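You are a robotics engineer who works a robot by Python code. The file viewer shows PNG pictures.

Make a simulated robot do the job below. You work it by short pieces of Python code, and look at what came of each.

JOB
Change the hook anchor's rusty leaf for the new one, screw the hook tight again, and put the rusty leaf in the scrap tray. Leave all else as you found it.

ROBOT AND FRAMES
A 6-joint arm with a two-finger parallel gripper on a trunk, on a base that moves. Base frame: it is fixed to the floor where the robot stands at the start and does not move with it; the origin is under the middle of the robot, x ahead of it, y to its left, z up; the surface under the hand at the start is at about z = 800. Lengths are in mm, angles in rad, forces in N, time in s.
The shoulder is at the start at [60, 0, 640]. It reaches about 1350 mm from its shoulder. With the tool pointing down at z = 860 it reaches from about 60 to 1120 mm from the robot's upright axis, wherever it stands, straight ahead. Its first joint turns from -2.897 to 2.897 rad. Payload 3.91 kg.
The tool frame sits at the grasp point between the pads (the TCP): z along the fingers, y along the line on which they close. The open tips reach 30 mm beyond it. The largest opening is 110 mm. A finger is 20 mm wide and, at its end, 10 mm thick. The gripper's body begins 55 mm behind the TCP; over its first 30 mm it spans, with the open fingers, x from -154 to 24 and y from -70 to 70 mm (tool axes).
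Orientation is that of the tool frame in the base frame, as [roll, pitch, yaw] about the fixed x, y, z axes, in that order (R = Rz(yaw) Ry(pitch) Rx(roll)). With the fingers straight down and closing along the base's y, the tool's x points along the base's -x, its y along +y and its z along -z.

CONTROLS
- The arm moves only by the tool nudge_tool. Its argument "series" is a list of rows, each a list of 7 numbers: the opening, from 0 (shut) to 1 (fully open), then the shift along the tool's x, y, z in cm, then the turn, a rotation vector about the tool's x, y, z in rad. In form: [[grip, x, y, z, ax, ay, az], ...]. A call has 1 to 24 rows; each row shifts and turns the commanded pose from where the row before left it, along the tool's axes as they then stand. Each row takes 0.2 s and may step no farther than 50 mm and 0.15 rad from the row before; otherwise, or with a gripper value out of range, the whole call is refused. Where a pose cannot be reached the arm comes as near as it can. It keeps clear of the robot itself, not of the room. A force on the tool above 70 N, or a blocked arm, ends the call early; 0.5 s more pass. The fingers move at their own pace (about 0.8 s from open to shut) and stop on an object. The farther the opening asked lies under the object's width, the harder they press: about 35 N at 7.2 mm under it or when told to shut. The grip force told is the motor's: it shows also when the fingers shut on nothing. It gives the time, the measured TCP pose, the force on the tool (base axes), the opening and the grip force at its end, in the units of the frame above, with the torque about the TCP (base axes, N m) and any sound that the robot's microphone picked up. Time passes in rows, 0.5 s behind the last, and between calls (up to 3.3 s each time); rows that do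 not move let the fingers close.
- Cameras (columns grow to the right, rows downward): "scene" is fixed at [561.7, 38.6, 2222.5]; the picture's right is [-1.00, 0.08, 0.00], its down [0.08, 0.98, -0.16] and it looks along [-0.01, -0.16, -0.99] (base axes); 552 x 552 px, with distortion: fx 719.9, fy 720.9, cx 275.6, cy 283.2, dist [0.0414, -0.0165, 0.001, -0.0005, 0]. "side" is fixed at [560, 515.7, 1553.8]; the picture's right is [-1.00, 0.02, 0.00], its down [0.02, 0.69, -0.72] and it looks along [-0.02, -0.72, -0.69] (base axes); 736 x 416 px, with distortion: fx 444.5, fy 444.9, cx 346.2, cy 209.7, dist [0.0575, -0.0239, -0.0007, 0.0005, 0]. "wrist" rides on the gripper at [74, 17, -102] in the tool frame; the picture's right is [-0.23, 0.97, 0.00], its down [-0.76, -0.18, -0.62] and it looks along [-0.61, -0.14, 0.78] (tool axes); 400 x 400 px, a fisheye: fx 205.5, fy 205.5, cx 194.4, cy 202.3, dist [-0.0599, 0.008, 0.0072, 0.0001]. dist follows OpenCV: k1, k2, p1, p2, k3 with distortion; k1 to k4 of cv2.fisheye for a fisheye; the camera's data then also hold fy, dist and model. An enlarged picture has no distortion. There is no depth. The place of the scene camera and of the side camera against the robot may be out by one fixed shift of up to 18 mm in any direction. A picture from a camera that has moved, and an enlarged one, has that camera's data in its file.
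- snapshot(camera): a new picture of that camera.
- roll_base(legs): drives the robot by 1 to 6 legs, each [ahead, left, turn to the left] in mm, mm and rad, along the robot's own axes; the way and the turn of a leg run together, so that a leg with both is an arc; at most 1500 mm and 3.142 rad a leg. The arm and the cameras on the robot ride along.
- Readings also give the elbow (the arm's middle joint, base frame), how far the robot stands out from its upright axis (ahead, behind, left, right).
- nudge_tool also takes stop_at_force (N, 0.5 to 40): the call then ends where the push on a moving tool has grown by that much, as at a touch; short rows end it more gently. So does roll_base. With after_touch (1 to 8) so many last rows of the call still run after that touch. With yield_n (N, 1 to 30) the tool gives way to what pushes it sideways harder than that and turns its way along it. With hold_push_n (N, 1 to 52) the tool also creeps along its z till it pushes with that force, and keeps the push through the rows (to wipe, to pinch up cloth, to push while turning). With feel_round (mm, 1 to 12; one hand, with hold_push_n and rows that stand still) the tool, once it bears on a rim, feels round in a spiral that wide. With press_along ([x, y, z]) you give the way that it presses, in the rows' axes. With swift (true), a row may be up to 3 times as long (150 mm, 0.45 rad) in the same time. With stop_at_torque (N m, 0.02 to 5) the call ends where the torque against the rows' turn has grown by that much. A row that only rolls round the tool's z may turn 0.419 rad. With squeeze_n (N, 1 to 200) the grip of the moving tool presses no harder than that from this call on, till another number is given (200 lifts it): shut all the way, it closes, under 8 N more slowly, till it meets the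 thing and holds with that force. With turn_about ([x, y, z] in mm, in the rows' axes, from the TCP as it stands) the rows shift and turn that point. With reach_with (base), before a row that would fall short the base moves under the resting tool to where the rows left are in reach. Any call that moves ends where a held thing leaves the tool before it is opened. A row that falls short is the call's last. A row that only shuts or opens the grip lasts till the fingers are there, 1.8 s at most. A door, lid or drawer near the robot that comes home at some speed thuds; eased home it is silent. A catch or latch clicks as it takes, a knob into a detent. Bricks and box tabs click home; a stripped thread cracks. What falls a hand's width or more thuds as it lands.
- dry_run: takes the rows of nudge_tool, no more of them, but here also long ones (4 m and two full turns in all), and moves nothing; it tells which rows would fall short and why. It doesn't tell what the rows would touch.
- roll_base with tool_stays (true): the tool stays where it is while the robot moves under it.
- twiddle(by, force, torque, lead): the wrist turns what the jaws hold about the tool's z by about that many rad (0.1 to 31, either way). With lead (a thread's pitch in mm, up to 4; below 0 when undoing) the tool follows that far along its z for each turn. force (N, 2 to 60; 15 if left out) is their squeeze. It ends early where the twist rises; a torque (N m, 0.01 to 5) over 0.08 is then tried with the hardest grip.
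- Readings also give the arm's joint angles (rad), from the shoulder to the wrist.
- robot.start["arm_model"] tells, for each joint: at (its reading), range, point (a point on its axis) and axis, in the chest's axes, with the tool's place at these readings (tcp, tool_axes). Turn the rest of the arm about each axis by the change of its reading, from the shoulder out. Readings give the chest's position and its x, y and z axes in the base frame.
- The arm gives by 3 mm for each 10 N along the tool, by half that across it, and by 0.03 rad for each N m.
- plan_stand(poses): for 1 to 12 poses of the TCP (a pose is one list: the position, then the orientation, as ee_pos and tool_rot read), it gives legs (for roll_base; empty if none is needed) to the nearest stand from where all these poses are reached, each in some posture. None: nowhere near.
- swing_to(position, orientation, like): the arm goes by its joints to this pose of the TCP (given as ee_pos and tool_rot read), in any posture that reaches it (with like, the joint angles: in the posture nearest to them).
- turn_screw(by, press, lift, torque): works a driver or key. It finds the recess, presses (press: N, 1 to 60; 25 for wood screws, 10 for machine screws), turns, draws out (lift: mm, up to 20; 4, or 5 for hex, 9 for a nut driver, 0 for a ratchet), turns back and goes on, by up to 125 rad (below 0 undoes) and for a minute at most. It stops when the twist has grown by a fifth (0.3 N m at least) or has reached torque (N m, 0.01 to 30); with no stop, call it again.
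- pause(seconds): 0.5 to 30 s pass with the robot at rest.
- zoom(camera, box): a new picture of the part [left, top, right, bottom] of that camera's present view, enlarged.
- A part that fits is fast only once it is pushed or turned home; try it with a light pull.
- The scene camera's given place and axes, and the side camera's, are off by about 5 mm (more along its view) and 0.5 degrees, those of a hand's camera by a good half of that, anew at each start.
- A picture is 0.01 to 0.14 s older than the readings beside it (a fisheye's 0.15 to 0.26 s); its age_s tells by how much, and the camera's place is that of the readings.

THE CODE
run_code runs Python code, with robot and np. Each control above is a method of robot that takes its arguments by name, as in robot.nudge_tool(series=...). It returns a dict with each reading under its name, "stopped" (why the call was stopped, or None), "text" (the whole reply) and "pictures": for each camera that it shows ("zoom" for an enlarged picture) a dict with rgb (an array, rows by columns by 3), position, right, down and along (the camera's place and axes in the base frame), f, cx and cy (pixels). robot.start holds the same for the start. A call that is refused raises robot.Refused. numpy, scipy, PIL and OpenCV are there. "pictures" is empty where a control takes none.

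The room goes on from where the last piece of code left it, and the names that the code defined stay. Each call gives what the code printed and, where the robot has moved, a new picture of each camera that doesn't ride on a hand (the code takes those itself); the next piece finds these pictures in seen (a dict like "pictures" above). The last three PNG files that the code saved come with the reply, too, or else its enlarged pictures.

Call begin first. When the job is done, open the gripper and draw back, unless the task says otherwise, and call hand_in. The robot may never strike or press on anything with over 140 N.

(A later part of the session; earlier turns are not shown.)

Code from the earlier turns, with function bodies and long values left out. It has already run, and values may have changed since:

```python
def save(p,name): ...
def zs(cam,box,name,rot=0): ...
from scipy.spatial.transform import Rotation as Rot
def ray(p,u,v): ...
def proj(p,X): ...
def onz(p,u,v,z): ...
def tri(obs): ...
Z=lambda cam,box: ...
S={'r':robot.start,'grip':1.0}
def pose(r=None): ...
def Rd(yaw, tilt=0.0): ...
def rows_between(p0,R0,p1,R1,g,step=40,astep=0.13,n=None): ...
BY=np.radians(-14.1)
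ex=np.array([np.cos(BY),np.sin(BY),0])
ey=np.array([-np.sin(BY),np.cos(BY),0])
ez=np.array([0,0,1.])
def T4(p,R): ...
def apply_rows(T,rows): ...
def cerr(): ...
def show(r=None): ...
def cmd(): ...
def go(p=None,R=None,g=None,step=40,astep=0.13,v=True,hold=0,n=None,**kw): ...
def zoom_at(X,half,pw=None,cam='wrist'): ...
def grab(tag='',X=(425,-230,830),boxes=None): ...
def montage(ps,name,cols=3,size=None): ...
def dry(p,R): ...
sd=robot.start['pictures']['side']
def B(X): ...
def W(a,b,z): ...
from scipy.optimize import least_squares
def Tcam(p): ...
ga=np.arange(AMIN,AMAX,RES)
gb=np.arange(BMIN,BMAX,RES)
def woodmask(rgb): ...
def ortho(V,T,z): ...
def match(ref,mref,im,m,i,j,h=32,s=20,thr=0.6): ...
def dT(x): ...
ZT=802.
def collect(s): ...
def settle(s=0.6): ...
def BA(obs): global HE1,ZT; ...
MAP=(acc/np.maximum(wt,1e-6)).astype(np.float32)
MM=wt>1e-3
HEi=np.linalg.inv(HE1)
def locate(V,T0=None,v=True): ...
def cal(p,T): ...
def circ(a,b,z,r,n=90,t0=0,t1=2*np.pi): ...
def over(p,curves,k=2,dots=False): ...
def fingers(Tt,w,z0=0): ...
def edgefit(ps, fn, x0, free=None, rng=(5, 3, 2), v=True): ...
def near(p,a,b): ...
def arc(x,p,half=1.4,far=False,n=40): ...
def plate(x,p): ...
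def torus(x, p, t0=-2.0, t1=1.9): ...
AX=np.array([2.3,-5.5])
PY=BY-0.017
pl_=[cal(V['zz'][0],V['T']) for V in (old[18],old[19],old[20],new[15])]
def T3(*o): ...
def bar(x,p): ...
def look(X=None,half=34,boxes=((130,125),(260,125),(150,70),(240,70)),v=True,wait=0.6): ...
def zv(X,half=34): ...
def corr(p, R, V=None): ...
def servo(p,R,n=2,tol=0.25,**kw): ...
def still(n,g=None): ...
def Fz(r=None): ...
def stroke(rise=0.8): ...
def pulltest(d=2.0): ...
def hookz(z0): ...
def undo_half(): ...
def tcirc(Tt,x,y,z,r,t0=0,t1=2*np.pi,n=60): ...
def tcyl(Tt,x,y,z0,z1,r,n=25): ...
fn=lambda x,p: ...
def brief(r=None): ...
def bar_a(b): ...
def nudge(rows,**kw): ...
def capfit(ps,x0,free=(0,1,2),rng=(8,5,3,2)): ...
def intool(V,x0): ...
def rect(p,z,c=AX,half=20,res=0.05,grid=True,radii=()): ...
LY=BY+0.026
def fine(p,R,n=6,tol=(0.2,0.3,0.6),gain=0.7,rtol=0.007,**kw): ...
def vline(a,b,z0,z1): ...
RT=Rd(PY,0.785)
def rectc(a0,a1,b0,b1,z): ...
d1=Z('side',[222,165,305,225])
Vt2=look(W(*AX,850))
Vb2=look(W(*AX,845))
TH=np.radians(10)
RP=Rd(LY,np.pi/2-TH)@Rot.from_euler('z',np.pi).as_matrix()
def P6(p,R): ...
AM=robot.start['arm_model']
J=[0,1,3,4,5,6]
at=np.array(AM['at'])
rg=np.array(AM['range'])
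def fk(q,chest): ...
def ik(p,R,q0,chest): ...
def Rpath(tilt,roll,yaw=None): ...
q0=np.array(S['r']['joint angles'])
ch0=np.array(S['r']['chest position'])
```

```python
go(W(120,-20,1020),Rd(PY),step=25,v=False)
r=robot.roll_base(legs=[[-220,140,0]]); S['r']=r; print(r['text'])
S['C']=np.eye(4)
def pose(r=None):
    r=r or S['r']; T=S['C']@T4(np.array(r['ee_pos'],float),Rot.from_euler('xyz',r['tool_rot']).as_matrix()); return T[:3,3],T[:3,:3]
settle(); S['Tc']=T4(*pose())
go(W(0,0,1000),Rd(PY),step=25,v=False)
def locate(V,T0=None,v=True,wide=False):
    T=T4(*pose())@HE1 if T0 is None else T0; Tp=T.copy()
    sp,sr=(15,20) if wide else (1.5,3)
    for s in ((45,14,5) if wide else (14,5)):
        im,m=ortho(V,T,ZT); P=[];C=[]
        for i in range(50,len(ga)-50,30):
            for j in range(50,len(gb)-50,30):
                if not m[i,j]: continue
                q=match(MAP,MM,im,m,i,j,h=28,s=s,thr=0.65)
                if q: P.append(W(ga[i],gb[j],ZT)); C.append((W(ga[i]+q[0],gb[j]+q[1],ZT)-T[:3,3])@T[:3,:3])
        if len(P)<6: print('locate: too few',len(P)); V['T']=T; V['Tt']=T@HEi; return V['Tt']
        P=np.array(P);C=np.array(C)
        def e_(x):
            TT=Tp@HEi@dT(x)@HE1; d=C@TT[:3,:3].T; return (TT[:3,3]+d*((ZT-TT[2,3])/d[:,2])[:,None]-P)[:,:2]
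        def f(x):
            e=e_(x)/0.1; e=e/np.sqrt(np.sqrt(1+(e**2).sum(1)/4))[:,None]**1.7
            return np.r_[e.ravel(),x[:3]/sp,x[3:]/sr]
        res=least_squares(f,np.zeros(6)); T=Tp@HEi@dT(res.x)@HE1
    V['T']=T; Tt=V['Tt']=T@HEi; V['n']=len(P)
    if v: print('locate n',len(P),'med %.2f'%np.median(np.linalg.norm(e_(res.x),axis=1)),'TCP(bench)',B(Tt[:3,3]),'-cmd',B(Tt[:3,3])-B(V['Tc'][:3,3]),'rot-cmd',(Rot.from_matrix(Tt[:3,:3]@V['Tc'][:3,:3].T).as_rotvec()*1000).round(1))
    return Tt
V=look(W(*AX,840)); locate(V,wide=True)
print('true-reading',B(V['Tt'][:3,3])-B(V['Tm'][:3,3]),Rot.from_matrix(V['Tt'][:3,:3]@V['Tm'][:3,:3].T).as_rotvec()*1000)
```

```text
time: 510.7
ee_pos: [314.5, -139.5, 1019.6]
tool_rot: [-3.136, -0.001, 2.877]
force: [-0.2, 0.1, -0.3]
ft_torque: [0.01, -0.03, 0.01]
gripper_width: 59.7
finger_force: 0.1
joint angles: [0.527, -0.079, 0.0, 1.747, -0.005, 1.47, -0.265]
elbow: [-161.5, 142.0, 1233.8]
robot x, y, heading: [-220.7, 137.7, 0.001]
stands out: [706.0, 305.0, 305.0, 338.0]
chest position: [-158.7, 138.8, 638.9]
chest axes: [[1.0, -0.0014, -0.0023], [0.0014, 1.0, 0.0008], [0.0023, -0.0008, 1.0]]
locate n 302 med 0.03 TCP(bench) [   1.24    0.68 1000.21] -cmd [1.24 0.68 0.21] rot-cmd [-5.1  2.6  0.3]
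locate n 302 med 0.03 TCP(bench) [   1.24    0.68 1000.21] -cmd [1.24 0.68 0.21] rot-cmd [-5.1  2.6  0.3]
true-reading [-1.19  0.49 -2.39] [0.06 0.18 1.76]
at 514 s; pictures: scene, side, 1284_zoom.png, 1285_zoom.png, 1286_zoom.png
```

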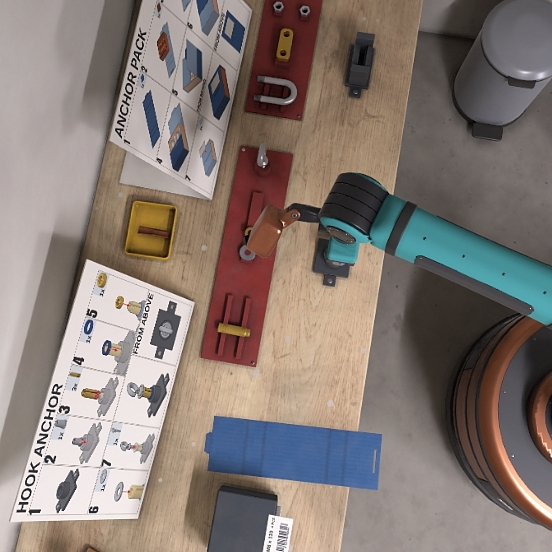

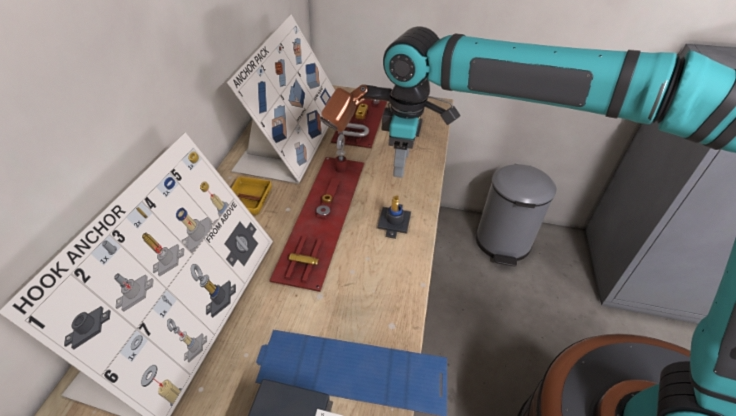

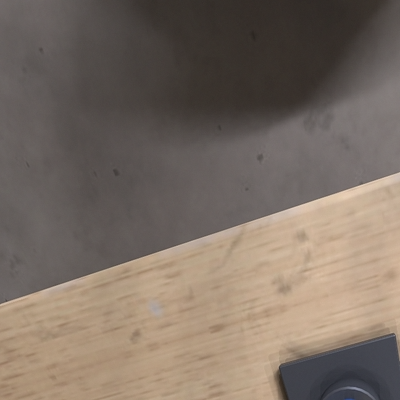

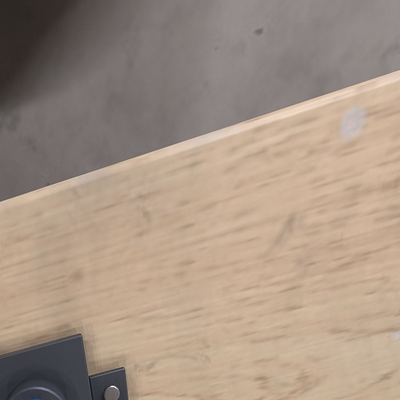

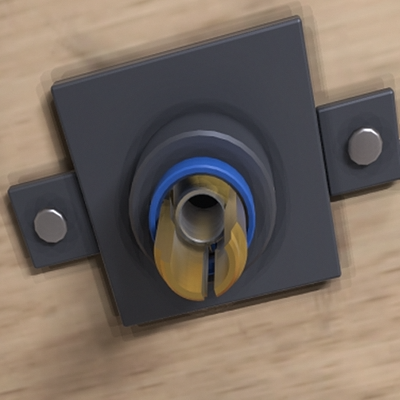

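```python
def path(pts,step=25,astep=0.1,g=None,**kw):
    for p,R in pts:
        r=go(p,R,g=g,step=step,astep=astep,v=False,**kw)
        if r['stopped'] or 'out of reach' in r['text']: brief(); raise RuntimeError('path stopped')
    print(B(pose()[0]),S['r']['joint angles'])
TI=np.pi/2-TH
path([(W(30,40,1030),Rpath(0.12,1.4)),(W(-40,0,1030),Rpath(0.3,2.6)),(W(-60,0,1030),Rpath(0.7,np.pi)),(W(-60,0,1030),Rpath(TI,np.pi)),(W(-60,-6,930),Rpath(TI,np.pi))],g=44/110)
path([(W(-50,-6,895),RP)],step=6,stop_at_force=5)
V=look(W(*AX,850),boxes=((110,190),(280,150),(130,110),(260,90)))
save(V['pw'],'b.png')
montage([V['z'],Z('side',[370,150,520,290])],'a.png',2,size=800)
```

```text
[-59.68  -6.64 929.7 ] [0.764, -0.119, 0.0, 2.283, 2.145, 0.654, 0.784]
[-48.48  -4.86 895.3 ] [0.752, -0.068, 0.0, 2.307, 2.234, 0.689, 0.677]
locate n 111 med 0.04 TCP(bench) [-49.45  -5.43 895.34] -cmd [0.55 0.57 0.34] rot-cmd [-3.3 -0.5 -1.8]
at 529 s; pictures: scene, side, b.png, a.png
```

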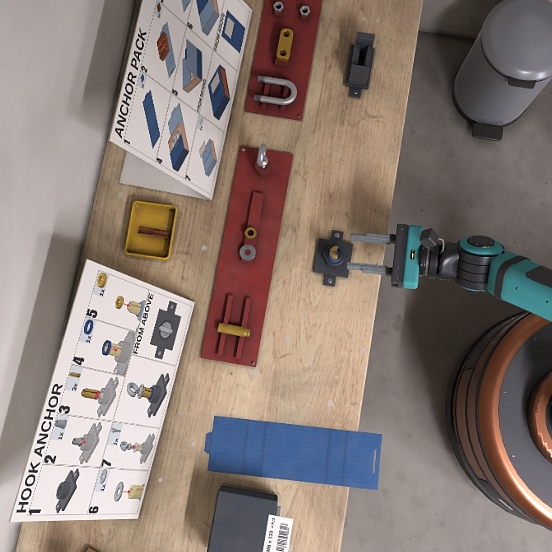

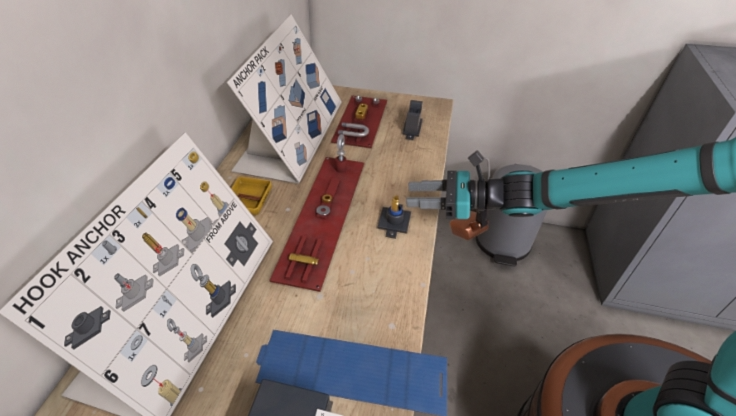

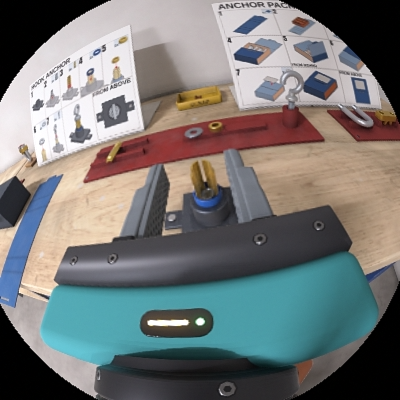

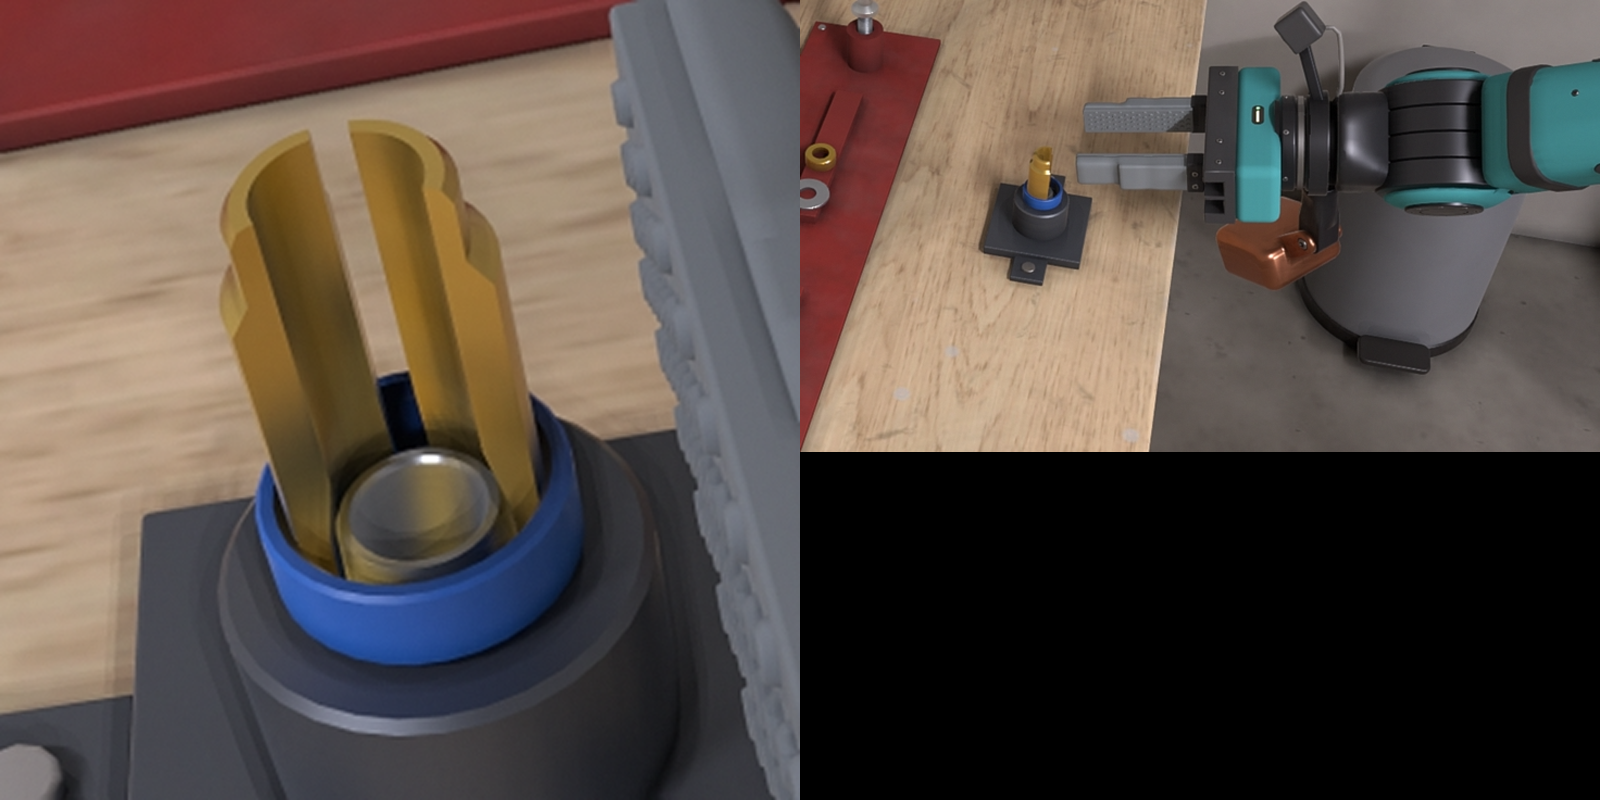

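```python
PB=((110,190),(280,150),(130,110),(260,90))
path([(W(-32,-6,895),RP),(W(-32,-6,862),RP)],step=3,stop_at_force=4)
V=look(W(*AX,850),boxes=PB); brief()
im=[V['z'],Z('side',[370,170,500,270])]
path([(W(-50,-6,880),RP),(W(-60,-6,930),RP)],step=8)
path([(W(-60,0,1030),Rpath(TI,np.pi)),(W(-60,0,1030),Rpath(0.7,np.pi)),(W(-40,0,1030),Rpath(0.3,2.6)),(W(30,40,1030),Rpath(0.12,1.4)),(W(120,160,1000),Rpath(0.12,0))])
NY=BY-0.038; RN=Rd(NY,0.12)
path([(W(152,169,900),RN)],step=15,g=36/110)
LB=((110,90),(195,50),(285,70),(70,150))
V=look(W(172,169,820),boxes=LB)
im+=[V['z'],zoom_at(W(260,169,930),60,cam='side')]
montage(im,'a.png',2,size=800)
```

```text
[-31.04  -6.15 863.7 ] [0.735, -0.007, 0.0, 2.313, 2.316, 0.723, 0.585]
locate n 102 med 0.04 TCP(bench) [-31.49  -6.08 863.18] -cmd [ 0.51 -0.08  1.18] rot-cmd [-3.  -0.6 -1.5]
B [-31.   -6.2 863.8] yaw -3.092 F(a,b,z) [-0.1  0.2 -0. ] T [-0.02, -0.03, -0.01] w 43.7 ff 0.0  
[-59.92  -6.49 929.9 ] [0.766, -0.119, 0.0, 2.283, 2.142, 0.653, 0.785]
[ 120.94  160.91 1001.  ] [0.318, 0.271, 0.0, 1.367, 0.01, 1.381, -0.103]
[153.17 169.73 901.  ] [0.304, 0.337, 0.0, 1.454, 0.005, 1.229, -0.019]
locate n 121 med 0.02 TCP(bench) [152.12 168.39 901.66] -cmd [ 0.12 -0.61  1.66] rot-cmd [ 3.6 -5.2 -3.3]
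at 552 s; pictures: scene, side, a.png
```

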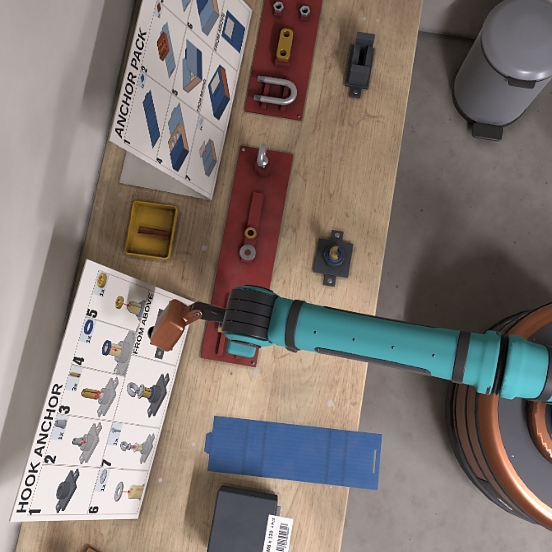

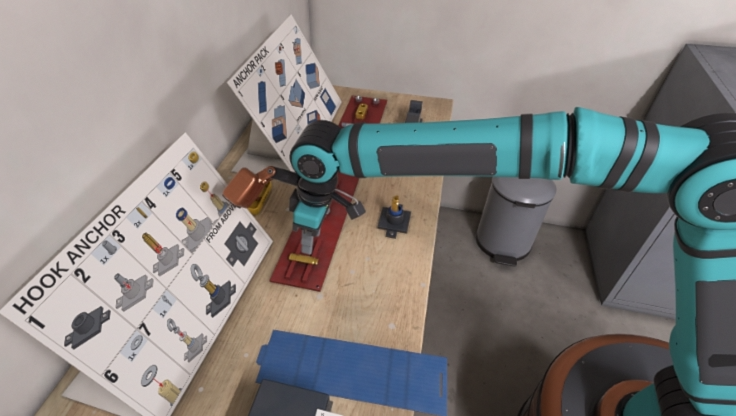

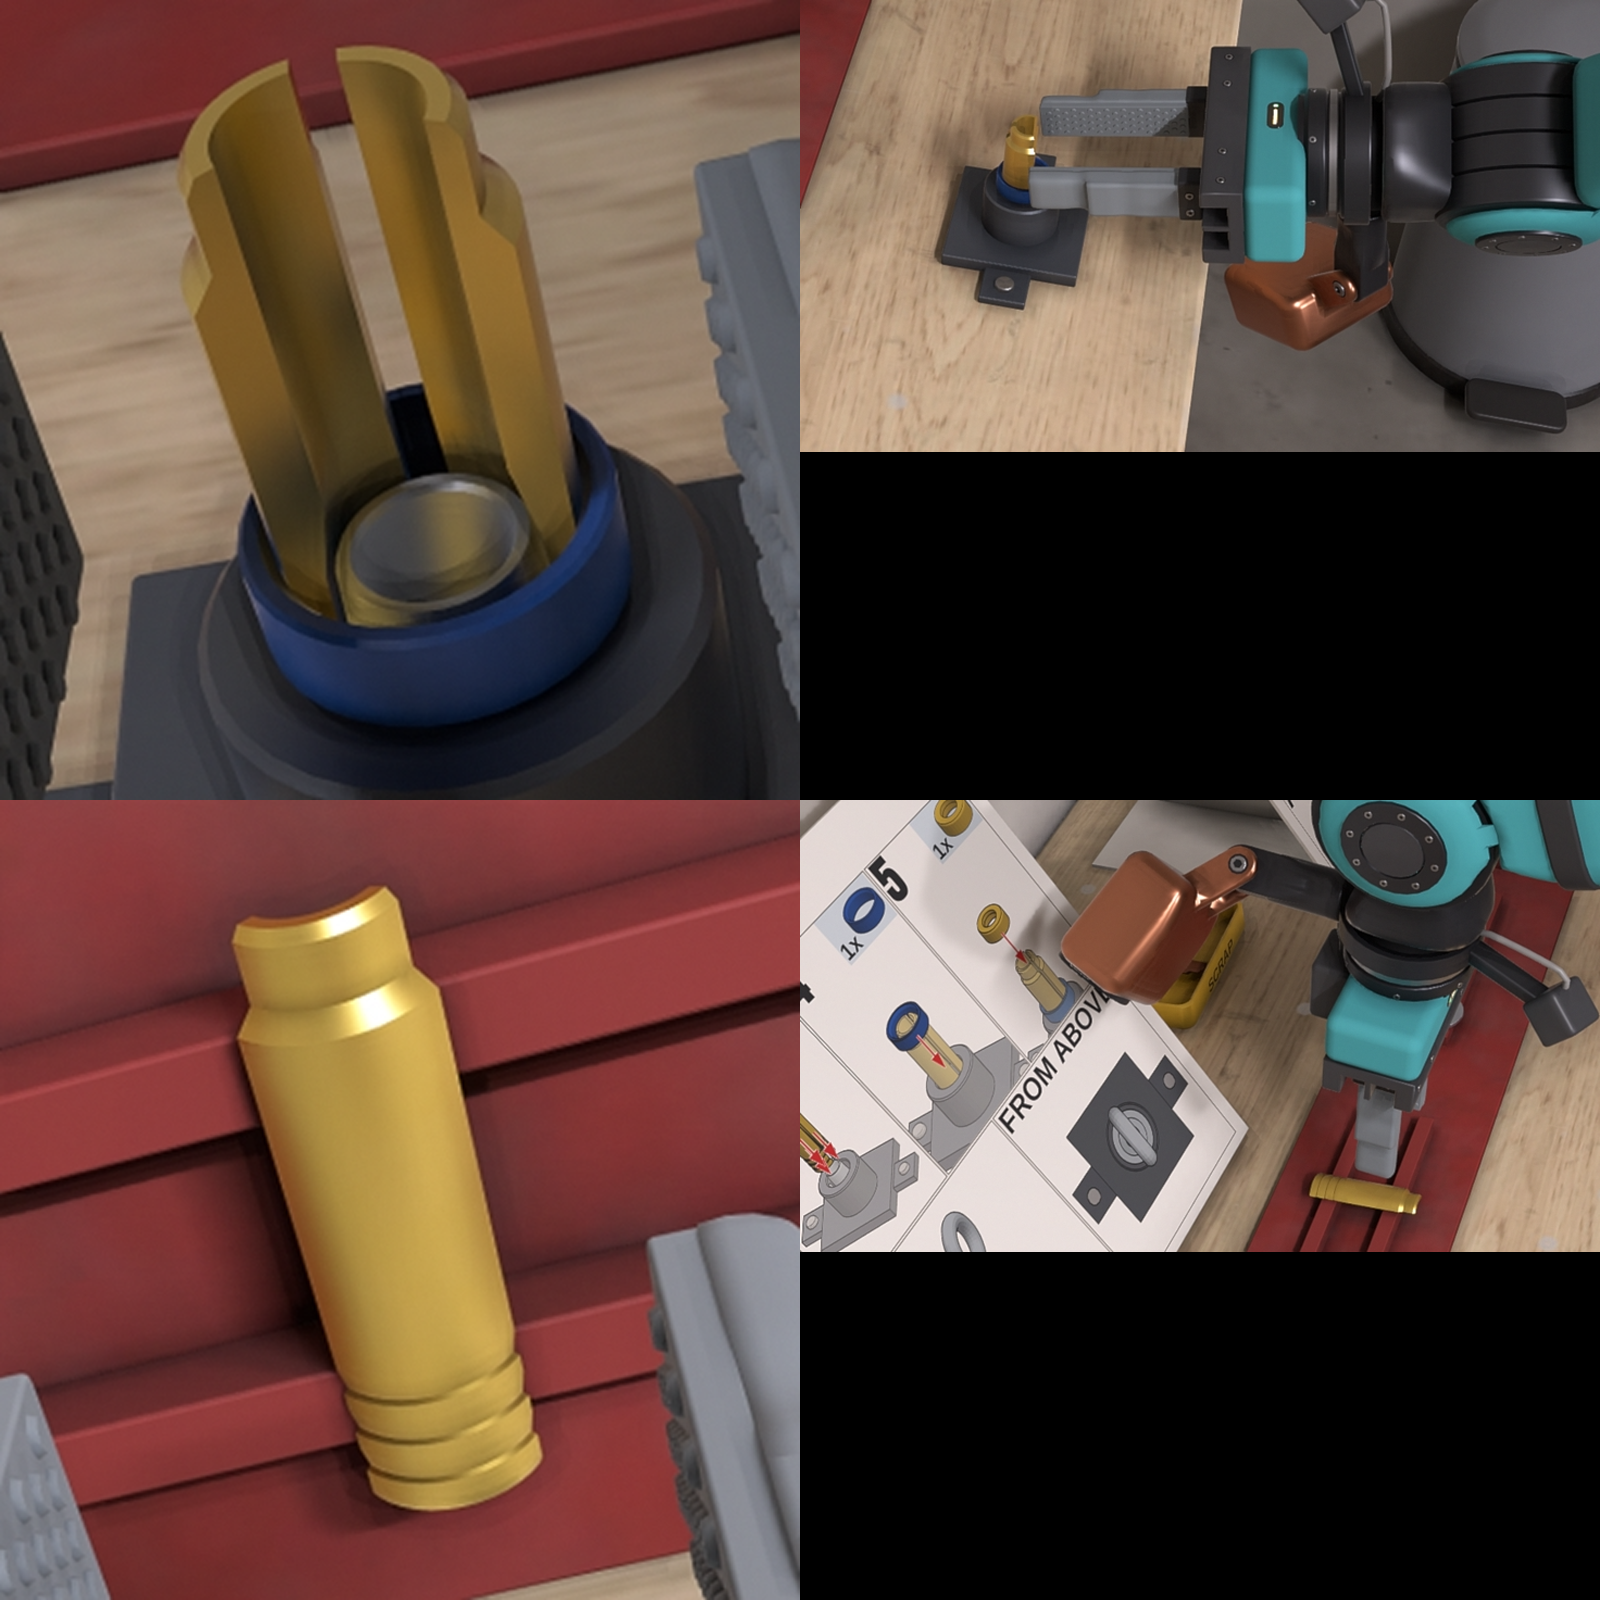

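```python
SH=dict(r=11.0,phi=0.92,us=9.0,L=62.0,rn=9.0)
def leafpts(Tl,u,r,ang):
    # leaf frame: x outward normal, y tangent, z up (toward the neck); origin on the anchor axis at the leaf's top
    u,r,ang=np.broadcast_arrays(u,r,ang); P=np.stack([r*np.cos(ang),r*np.sin(ang),-u],1); return P@Tl[:3,:3].T+Tl[:3,3]
def leafcurves(Tl,s=None,which='eesbn'):
    s=s or SH; an=np.linspace(-0.85,0.85,30); out=[]
    if 'e' in which: out+=[leafpts(Tl,np.linspace(11,45,40),s['r'],sg*s['phi']) for sg in (-1,1)]
    if 's' in which: out.append(leafpts(Tl,s['us'],s['r'],an))
    if 'b' in which: out.append(leafpts(Tl,s['L'],s['r'],an))
    if 'n' in which: out+=[leafpts(Tl,np.linspace(1.8,6,8),s['rn'],sg*s['phi']) for sg in (-1,1)]+[leafpts(Tl,1.0,s['rn'],an)]
    return out
def Tlying(x):
    R0=np.stack([ez,ey,-ex],1); R=Rot.from_rotvec(x[3]*ez).as_matrix()@Rot.from_rotvec(x[4]*ey).as_matrix()@R0
    return T4(W(*x[:3]),R)
print(np.linalg.det(Tlying(np.zeros(5))[:3,:3]))
fnL=lambda x,p:leafcurves(Tlying(x),dict(r=x[5],phi=x[6],us=x[7],L=x[8],rn=x[9]))
pl2=pl_+[V['z']]
xl=edgefit(pl2,fnL,[142.3,169.7,812.4,-0.038,0.05,11,0.92,9,62,9],free=[0,1,2,3,4,6,7,8,9],rng=(5,3,2,1.5))
print(xl.round(4).tolist())
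for u in (9,19,30,50): print(u,B(leafpts(Tlying(xl),np.array([u]),11,xl[6])[0]))
montage([over(p,fnL(xl,p)) for p in pl2[1:]],'a.png',2)
```

```text
0.9999999999999999
fit [142.22 169.54 812.7   -0.04   0.04  11.     0.94   8.74  61.47   8.82] n 869 med px 0.23
[142.2224, 169.5388, 812.6987, -0.0357, 0.0432, 11.0, 0.9418, 8.737, 61.4705, 8.8248]
9 [151.8  178.1  818.78]
19 [161.79 177.74 818.34]
30 [172.77 177.35 817.87]
50 [192.74 176.64 817.01]
at 552 s; pictures: a.png
```

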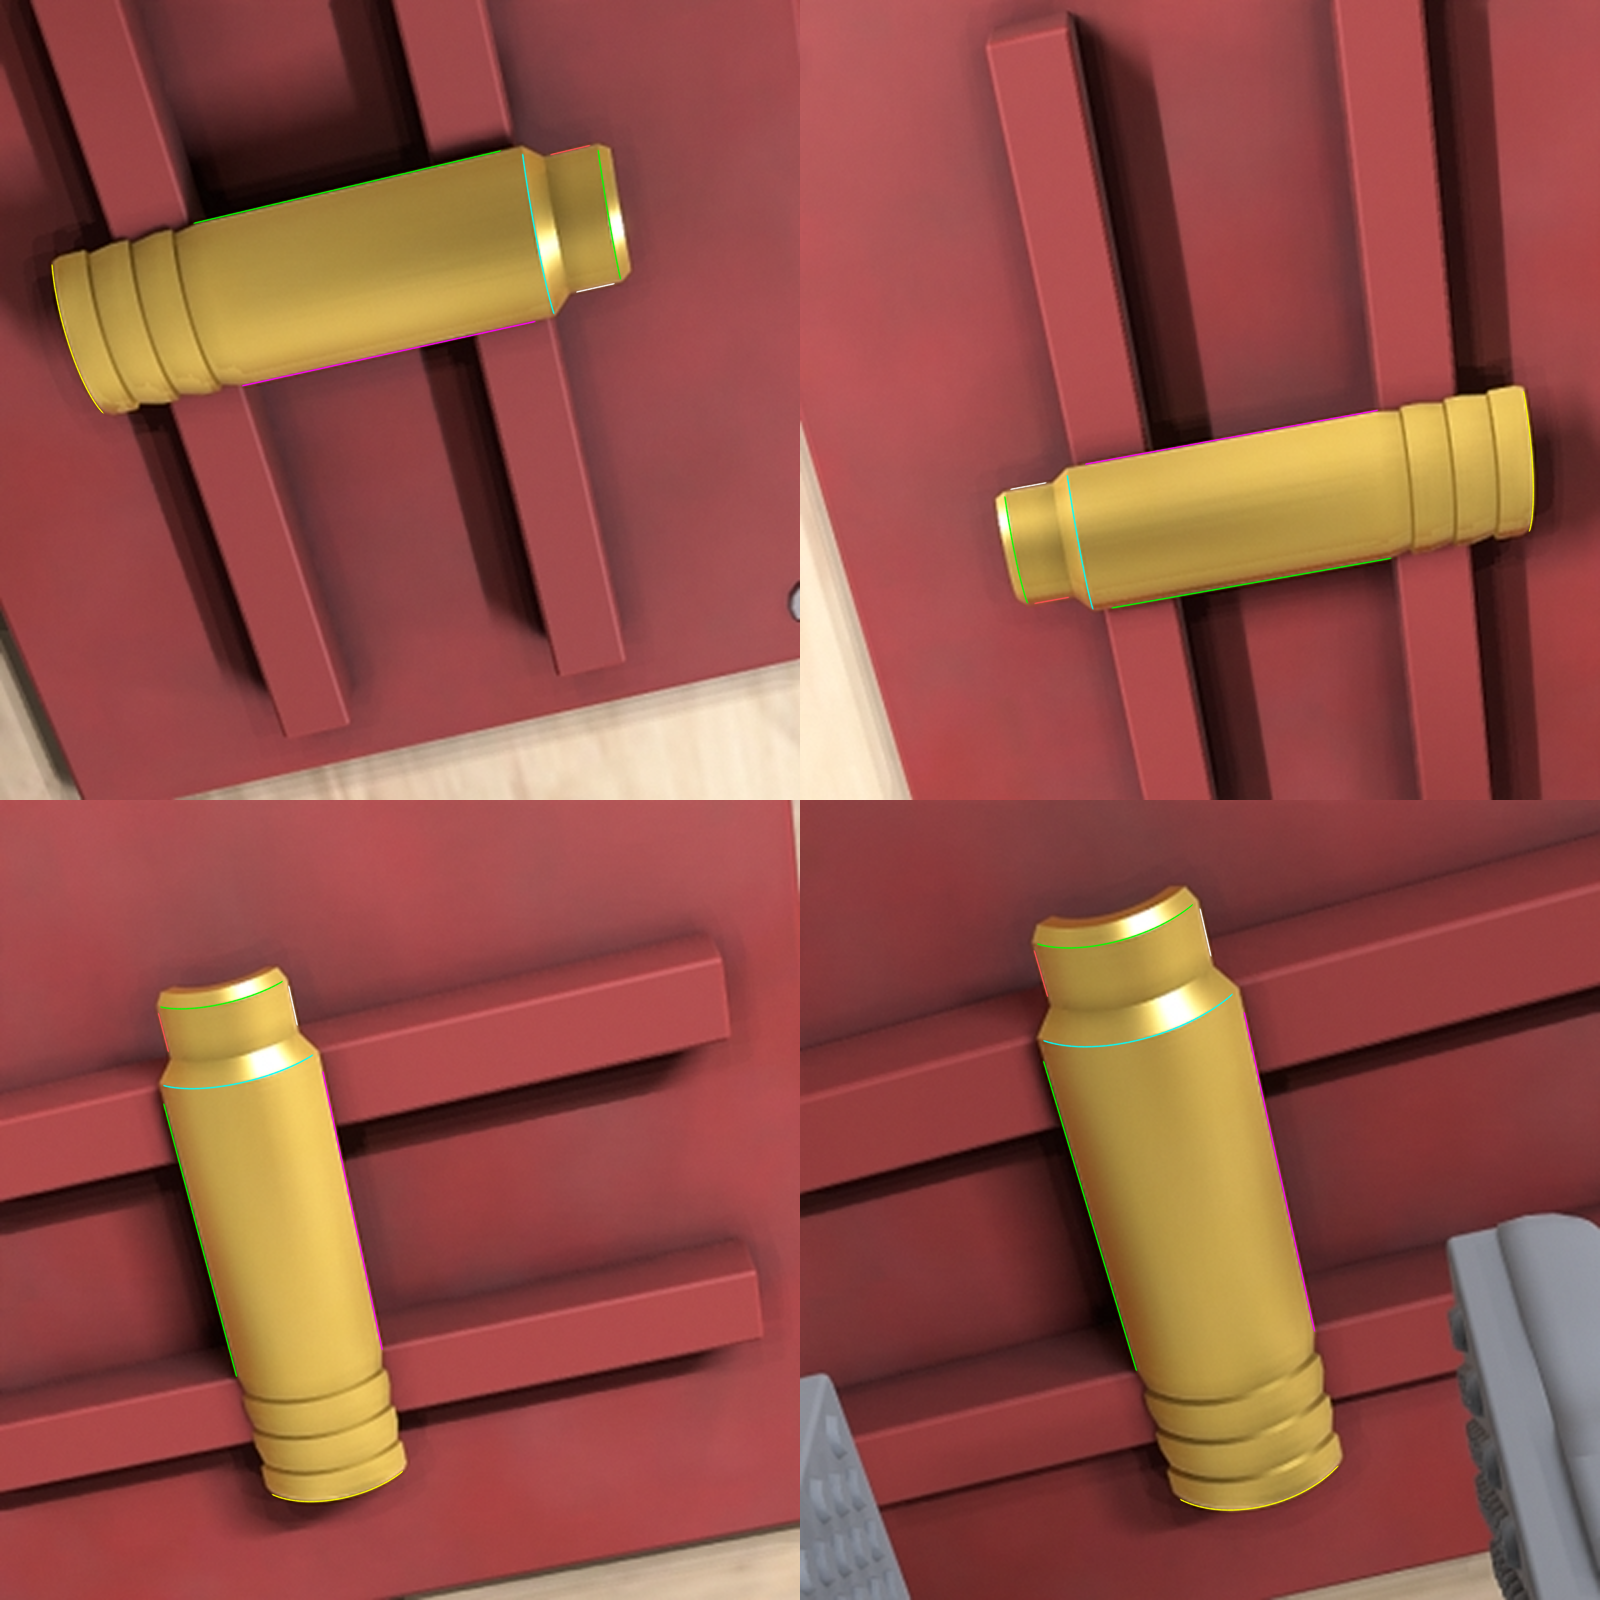

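```python
SH=dict(r=11.0,phi=xl[6],us=xl[7],L=xl[8],rn=xl[9]); TL0=Tlying(xl)
RN=Rd(BY+xl[3],0.075)
PN=W(161.8,168.84,816.75)-30*RN[:,2]; print(B(PN))
go(*corr(PN+20*ez,RN),g=30/110,step=6,v=False,stop_at_force=4); brief()
V=fine(PN+5*ez,RN,tol=(0.4,0.3,1.0),boxes=LB)
p0,R0=cmd(); go(p0-8*ez,None,step=0.5,v=False,stop_at_force=2.0); brief()
V=look(W(165,169,820),boxes=LB); brief()
print('target',B(PN))
montage([over(V['z'],fingers(V['Tt'],30)+leafcurves(TL0)),zoom_at(W(260,169,900),60,cam='side')],'a.png',2,size=800)
```

```text
[159.55 168.92 846.67]
B [160.7 169.2 866.7] yaw -0.016 F(a,b,z) [0.4 0.5 0.2] T [0.02, 0.05, -0.01] w 30.3 ff 0.0  
  e [ 0.81  0.14 15.04] [-7.1  4.  -0.5]
  e [0.72 0.28 3.97] [ 2.5  4.  -0.5]
  e [-0.31  0.34  1.32] [ 2.7  4.6 -0.5]
  e [-0.35 -0.18  0.23] [ 2.6  4.3 -0.5]
B [160.2 166.8 847.1] yaw -0.022 F(a,b,z) [0.7 0.8 0. ] T [-0.02, 0.0, 0.02] w 30.3 ff 0.1 stopped in row 15: the force on the tool changed by as much  
locate n 68 med 0.02 TCP(bench) [159.62 168.17 846.43] -cmd [-0.58  1.42 -0.67] rot-cmd [-0.   0.9  2.1]
B [160.1 166.9 846.9] yaw -0.022 F(a,b,z) [ 0.4 -0.1  0.4] T [-0.02, -0.03, 0.01] w 30.3 ff 0.1  
target [159.55 168.92 846.67]
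at 563 s; pictures: scene, side, a.png
```

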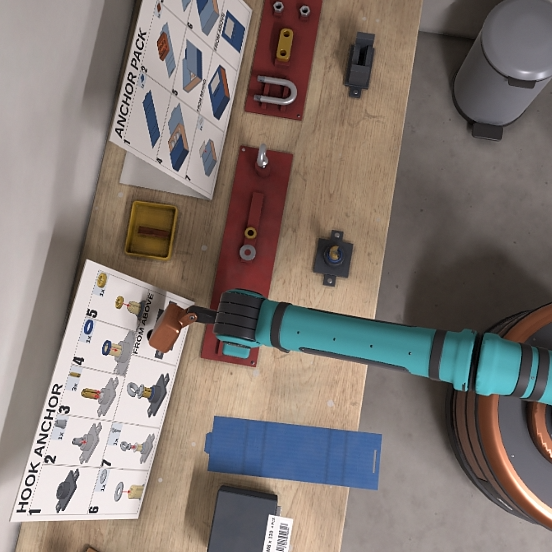

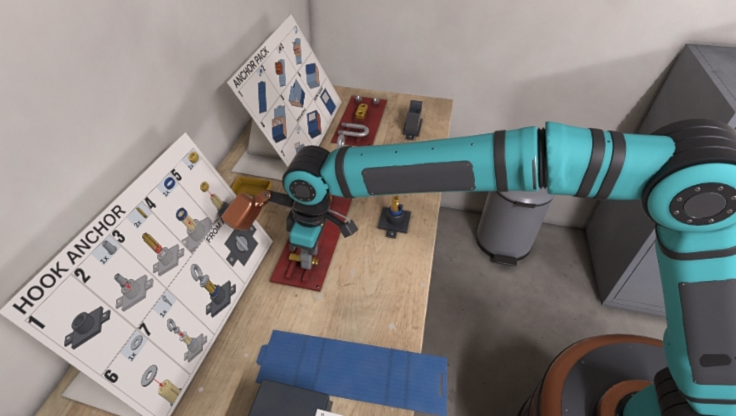

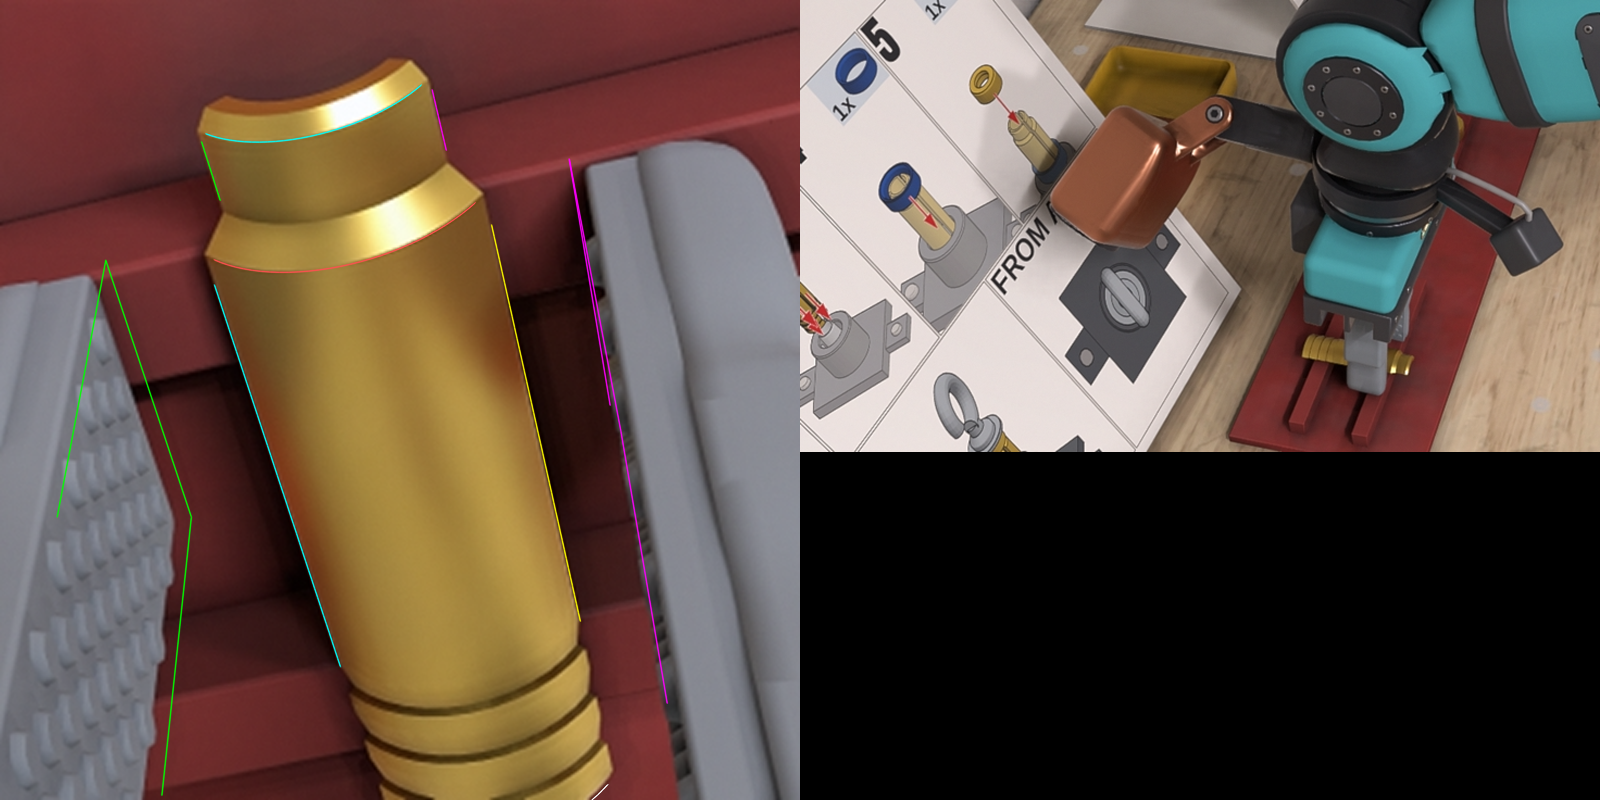

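```python
PN2=W(159.5,168.92,846.45)
V=fine(PN2,RN,tol=(0.5,0.3,0.25),boxes=LB,n=5); brief()
nudge(still(2,22/110)); brief()
nudge(still(8,0),squeeze_n=7); brief()
nudge(still(4,0),squeeze_n=14); brief()
V0=look(W(165,169,820),boxes=LB)
def leaf_in(V,T0,free=(0,1,2,3,4,5),which='esbn',extra=(),rng=(6,4,2)):
    fn=lambda x,p:leafcurves(T0@T4(x[:3],Rot.from_rotvec(x[3:6]).as_matrix()),which=which)
    x=edgefit([V['z']]+list(extra),fn,np.zeros(6),free=list(free),rng=rng); T=T0@T4(x[:3],Rot.from_rotvec(x[3:6]).as_matrix()); return T
TH0=np.linalg.inv(V0['Tt'])@TL0; print(TH0)
p0,R0=cmd(); go(p0+5*ez,None,step=1,v=False,hold=2); brief()
V1=look(W(165,169,825),boxes=LB)
montage([over(V0['z'],leafcurves(TL0)),over(V1['z'],leafcurves(V1['Tt']@TH0))],'a.png',2)
```

```text
e [ 0.13 -0.69 -0.04] [ 2.6  4.7 -0.6]
  e [ 0.14 -0.68 -0.05] [ 2.6  4.8 -0.5]
  e [-0.16  0.62  0.3 ] [ 2.7  4.6 -0.4]
  e [-0.12 -0.14 -0.02] [ 2.8  4.3 -0.5]
B [159.1 169.8 847.6] yaw -0.022 F(a,b,z) [0.4 0.5 0.7] T [0.0, 0.0, -0.01] w 30.4 ff 0.2  
B [159.1 169.8 847.6] yaw -0.022 F(a,b,z) [ 0.3 -0.1  1. ] T [-0.01, 0.0, -0.05] w 24.8 ff 0.3  
B [159.6 169.9 847.6] yaw -0.021 F(a,b,z) [ 0.3 -0.6  1.9] T [-0.02, -0.05, -0.01] w 17.1 ff 7.8  
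B [159.6 170.  847.6] yaw -0.021 F(a,b,z) [ 0.2 -0.5  1.7] T [-0.01, -0.05, -0.02] w 16.4 ff 13.3  
locate n 67 med 0.02 TCP(bench) [159.8 169.  846.4] -cmd [-0.4   1.71 -0.49] rot-cmd [1.4 4.6 2. ]
[[-0.11  0.    0.99 19.78]
 [ 0.    1.   -0.   -0.15]
 [-0.99  0.   -0.11 32.47]
 [ 0.    0.    0.    1.  ]]
B [159.7 169.2 850.4] yaw -0.021 F(a,b,z) [-0.3 -0.3  0.2] T [-0.02, -0.01, 0.0] w 16.4 ff 13.5  
locate n 72 med 0.02 TCP(bench) [159.71 169.05 850.65] -cmd [-0.49  1.77 -1.24] rot-cmd [2.2 5.3 2.3]
at 573 s; pictures: scene, side, a.png
```

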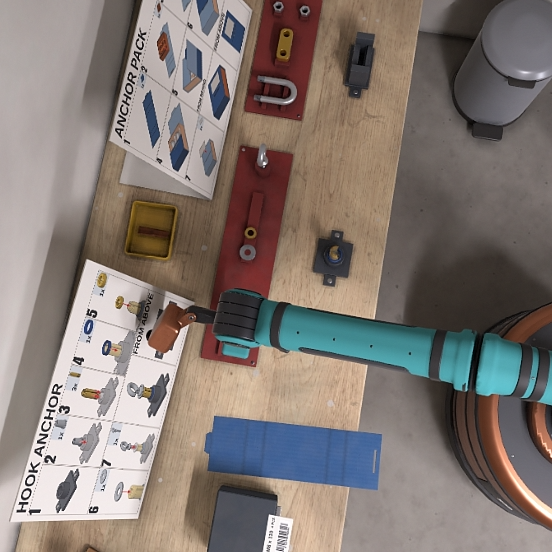

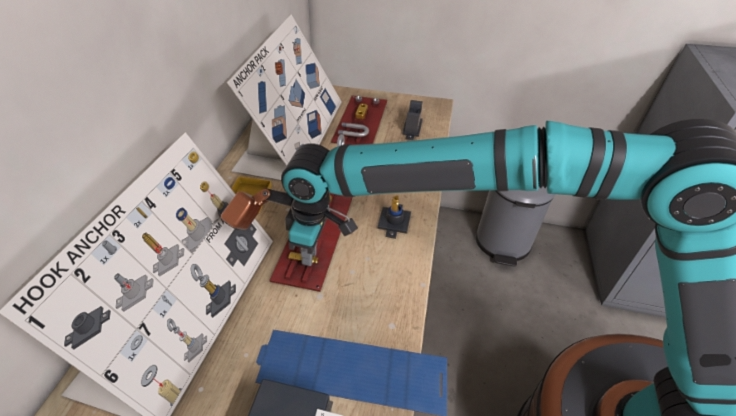

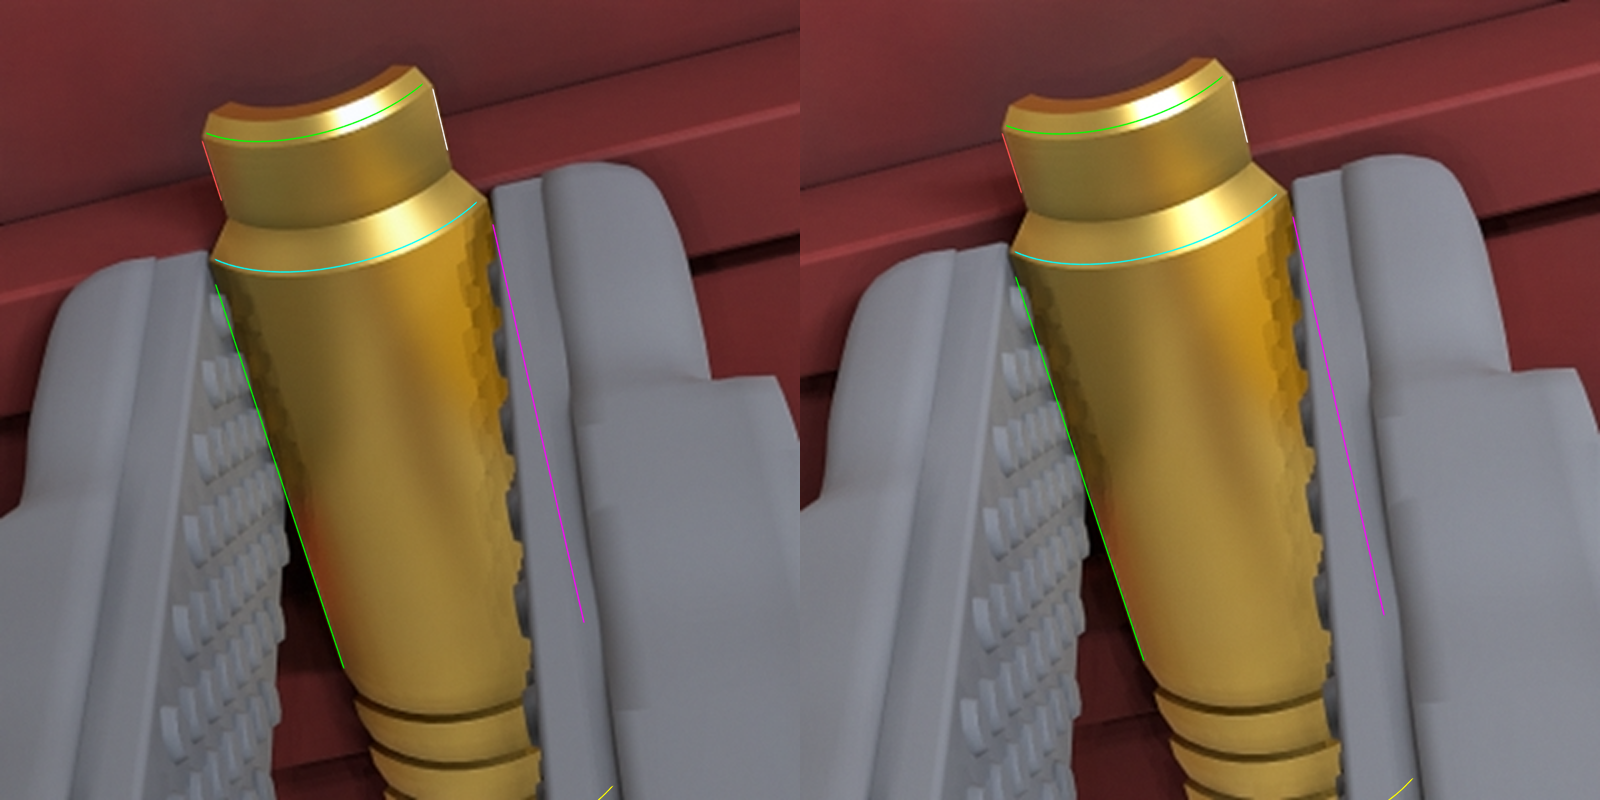

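```python
def handzoom():
    pw=robot.snapshot(camera='wrist')['pictures']['wrist']
    return cal(zoom_at((TH0@np.array([9,0,-28,1]))[:3],45,cal(pw,HE1)),HE1)
H0=handzoom()
path([(W(155,169,880),RN)],step=3)
path([(W(100,130,940),RN)],step=6,astep=0.04)
H1=handzoom(); brief()
path([(W(50,80,950),Rpath(0.12,1.4)),(W(-20,30,960),Rpath(0.3,2.6)),(W(-45,10,960),Rpath(0.7,np.pi))],step=8,astep=0.07)
settle(); H2=handzoom(); brief()
TI=np.pi/2-0.114
path([(W(-50,-6,950),Rpath(TI,np.pi))],step=8,astep=0.05)
settle(); H3=handzoom(); brief()
montage([over(h,leafcurves(TH0)) for h in (H0,H1,H2,H3)],'a.png',2)
```

```text
[155.57 170.85 878.7 ] [0.298, 0.361, 0.0, 1.457, 0.0, 1.246, -0.024]
[100.97 132.08 939.8 ] [0.356, 0.26, 0.0, 1.492, 0.005, 1.314, -0.082]
B [101.  132.1 939.8] yaw -0.016 F(a,b,z) [-0.6 -0.1 -0.1] T [0.0, 0.01, 0.03] w 16.4 ff 13.2  
[-44.61  10.55 960.9 ] [0.656, -0.099, 0.0, 1.965, 0.452, 0.682, 2.431]
B [-44.7  10.6 961. ] yaw -3.091 F(a,b,z) [ 0.   0.  -0.3] T [-0.01, 0.0, 0.01] w 16.4 ff 12.9  
[-49.64  -6.39 950.1 ] [0.759, -0.113, 0.0, 2.257, 2.18, 0.686, 0.764]
B [-49.7  -6.2 950. ] yaw -3.072 F(a,b,z) [ 0.1  0.2 -0.2] T [0.0, 0.01, 0.0] w 16.4 ff 13.1
at 595 s; pictures: scene, side, a.png
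```

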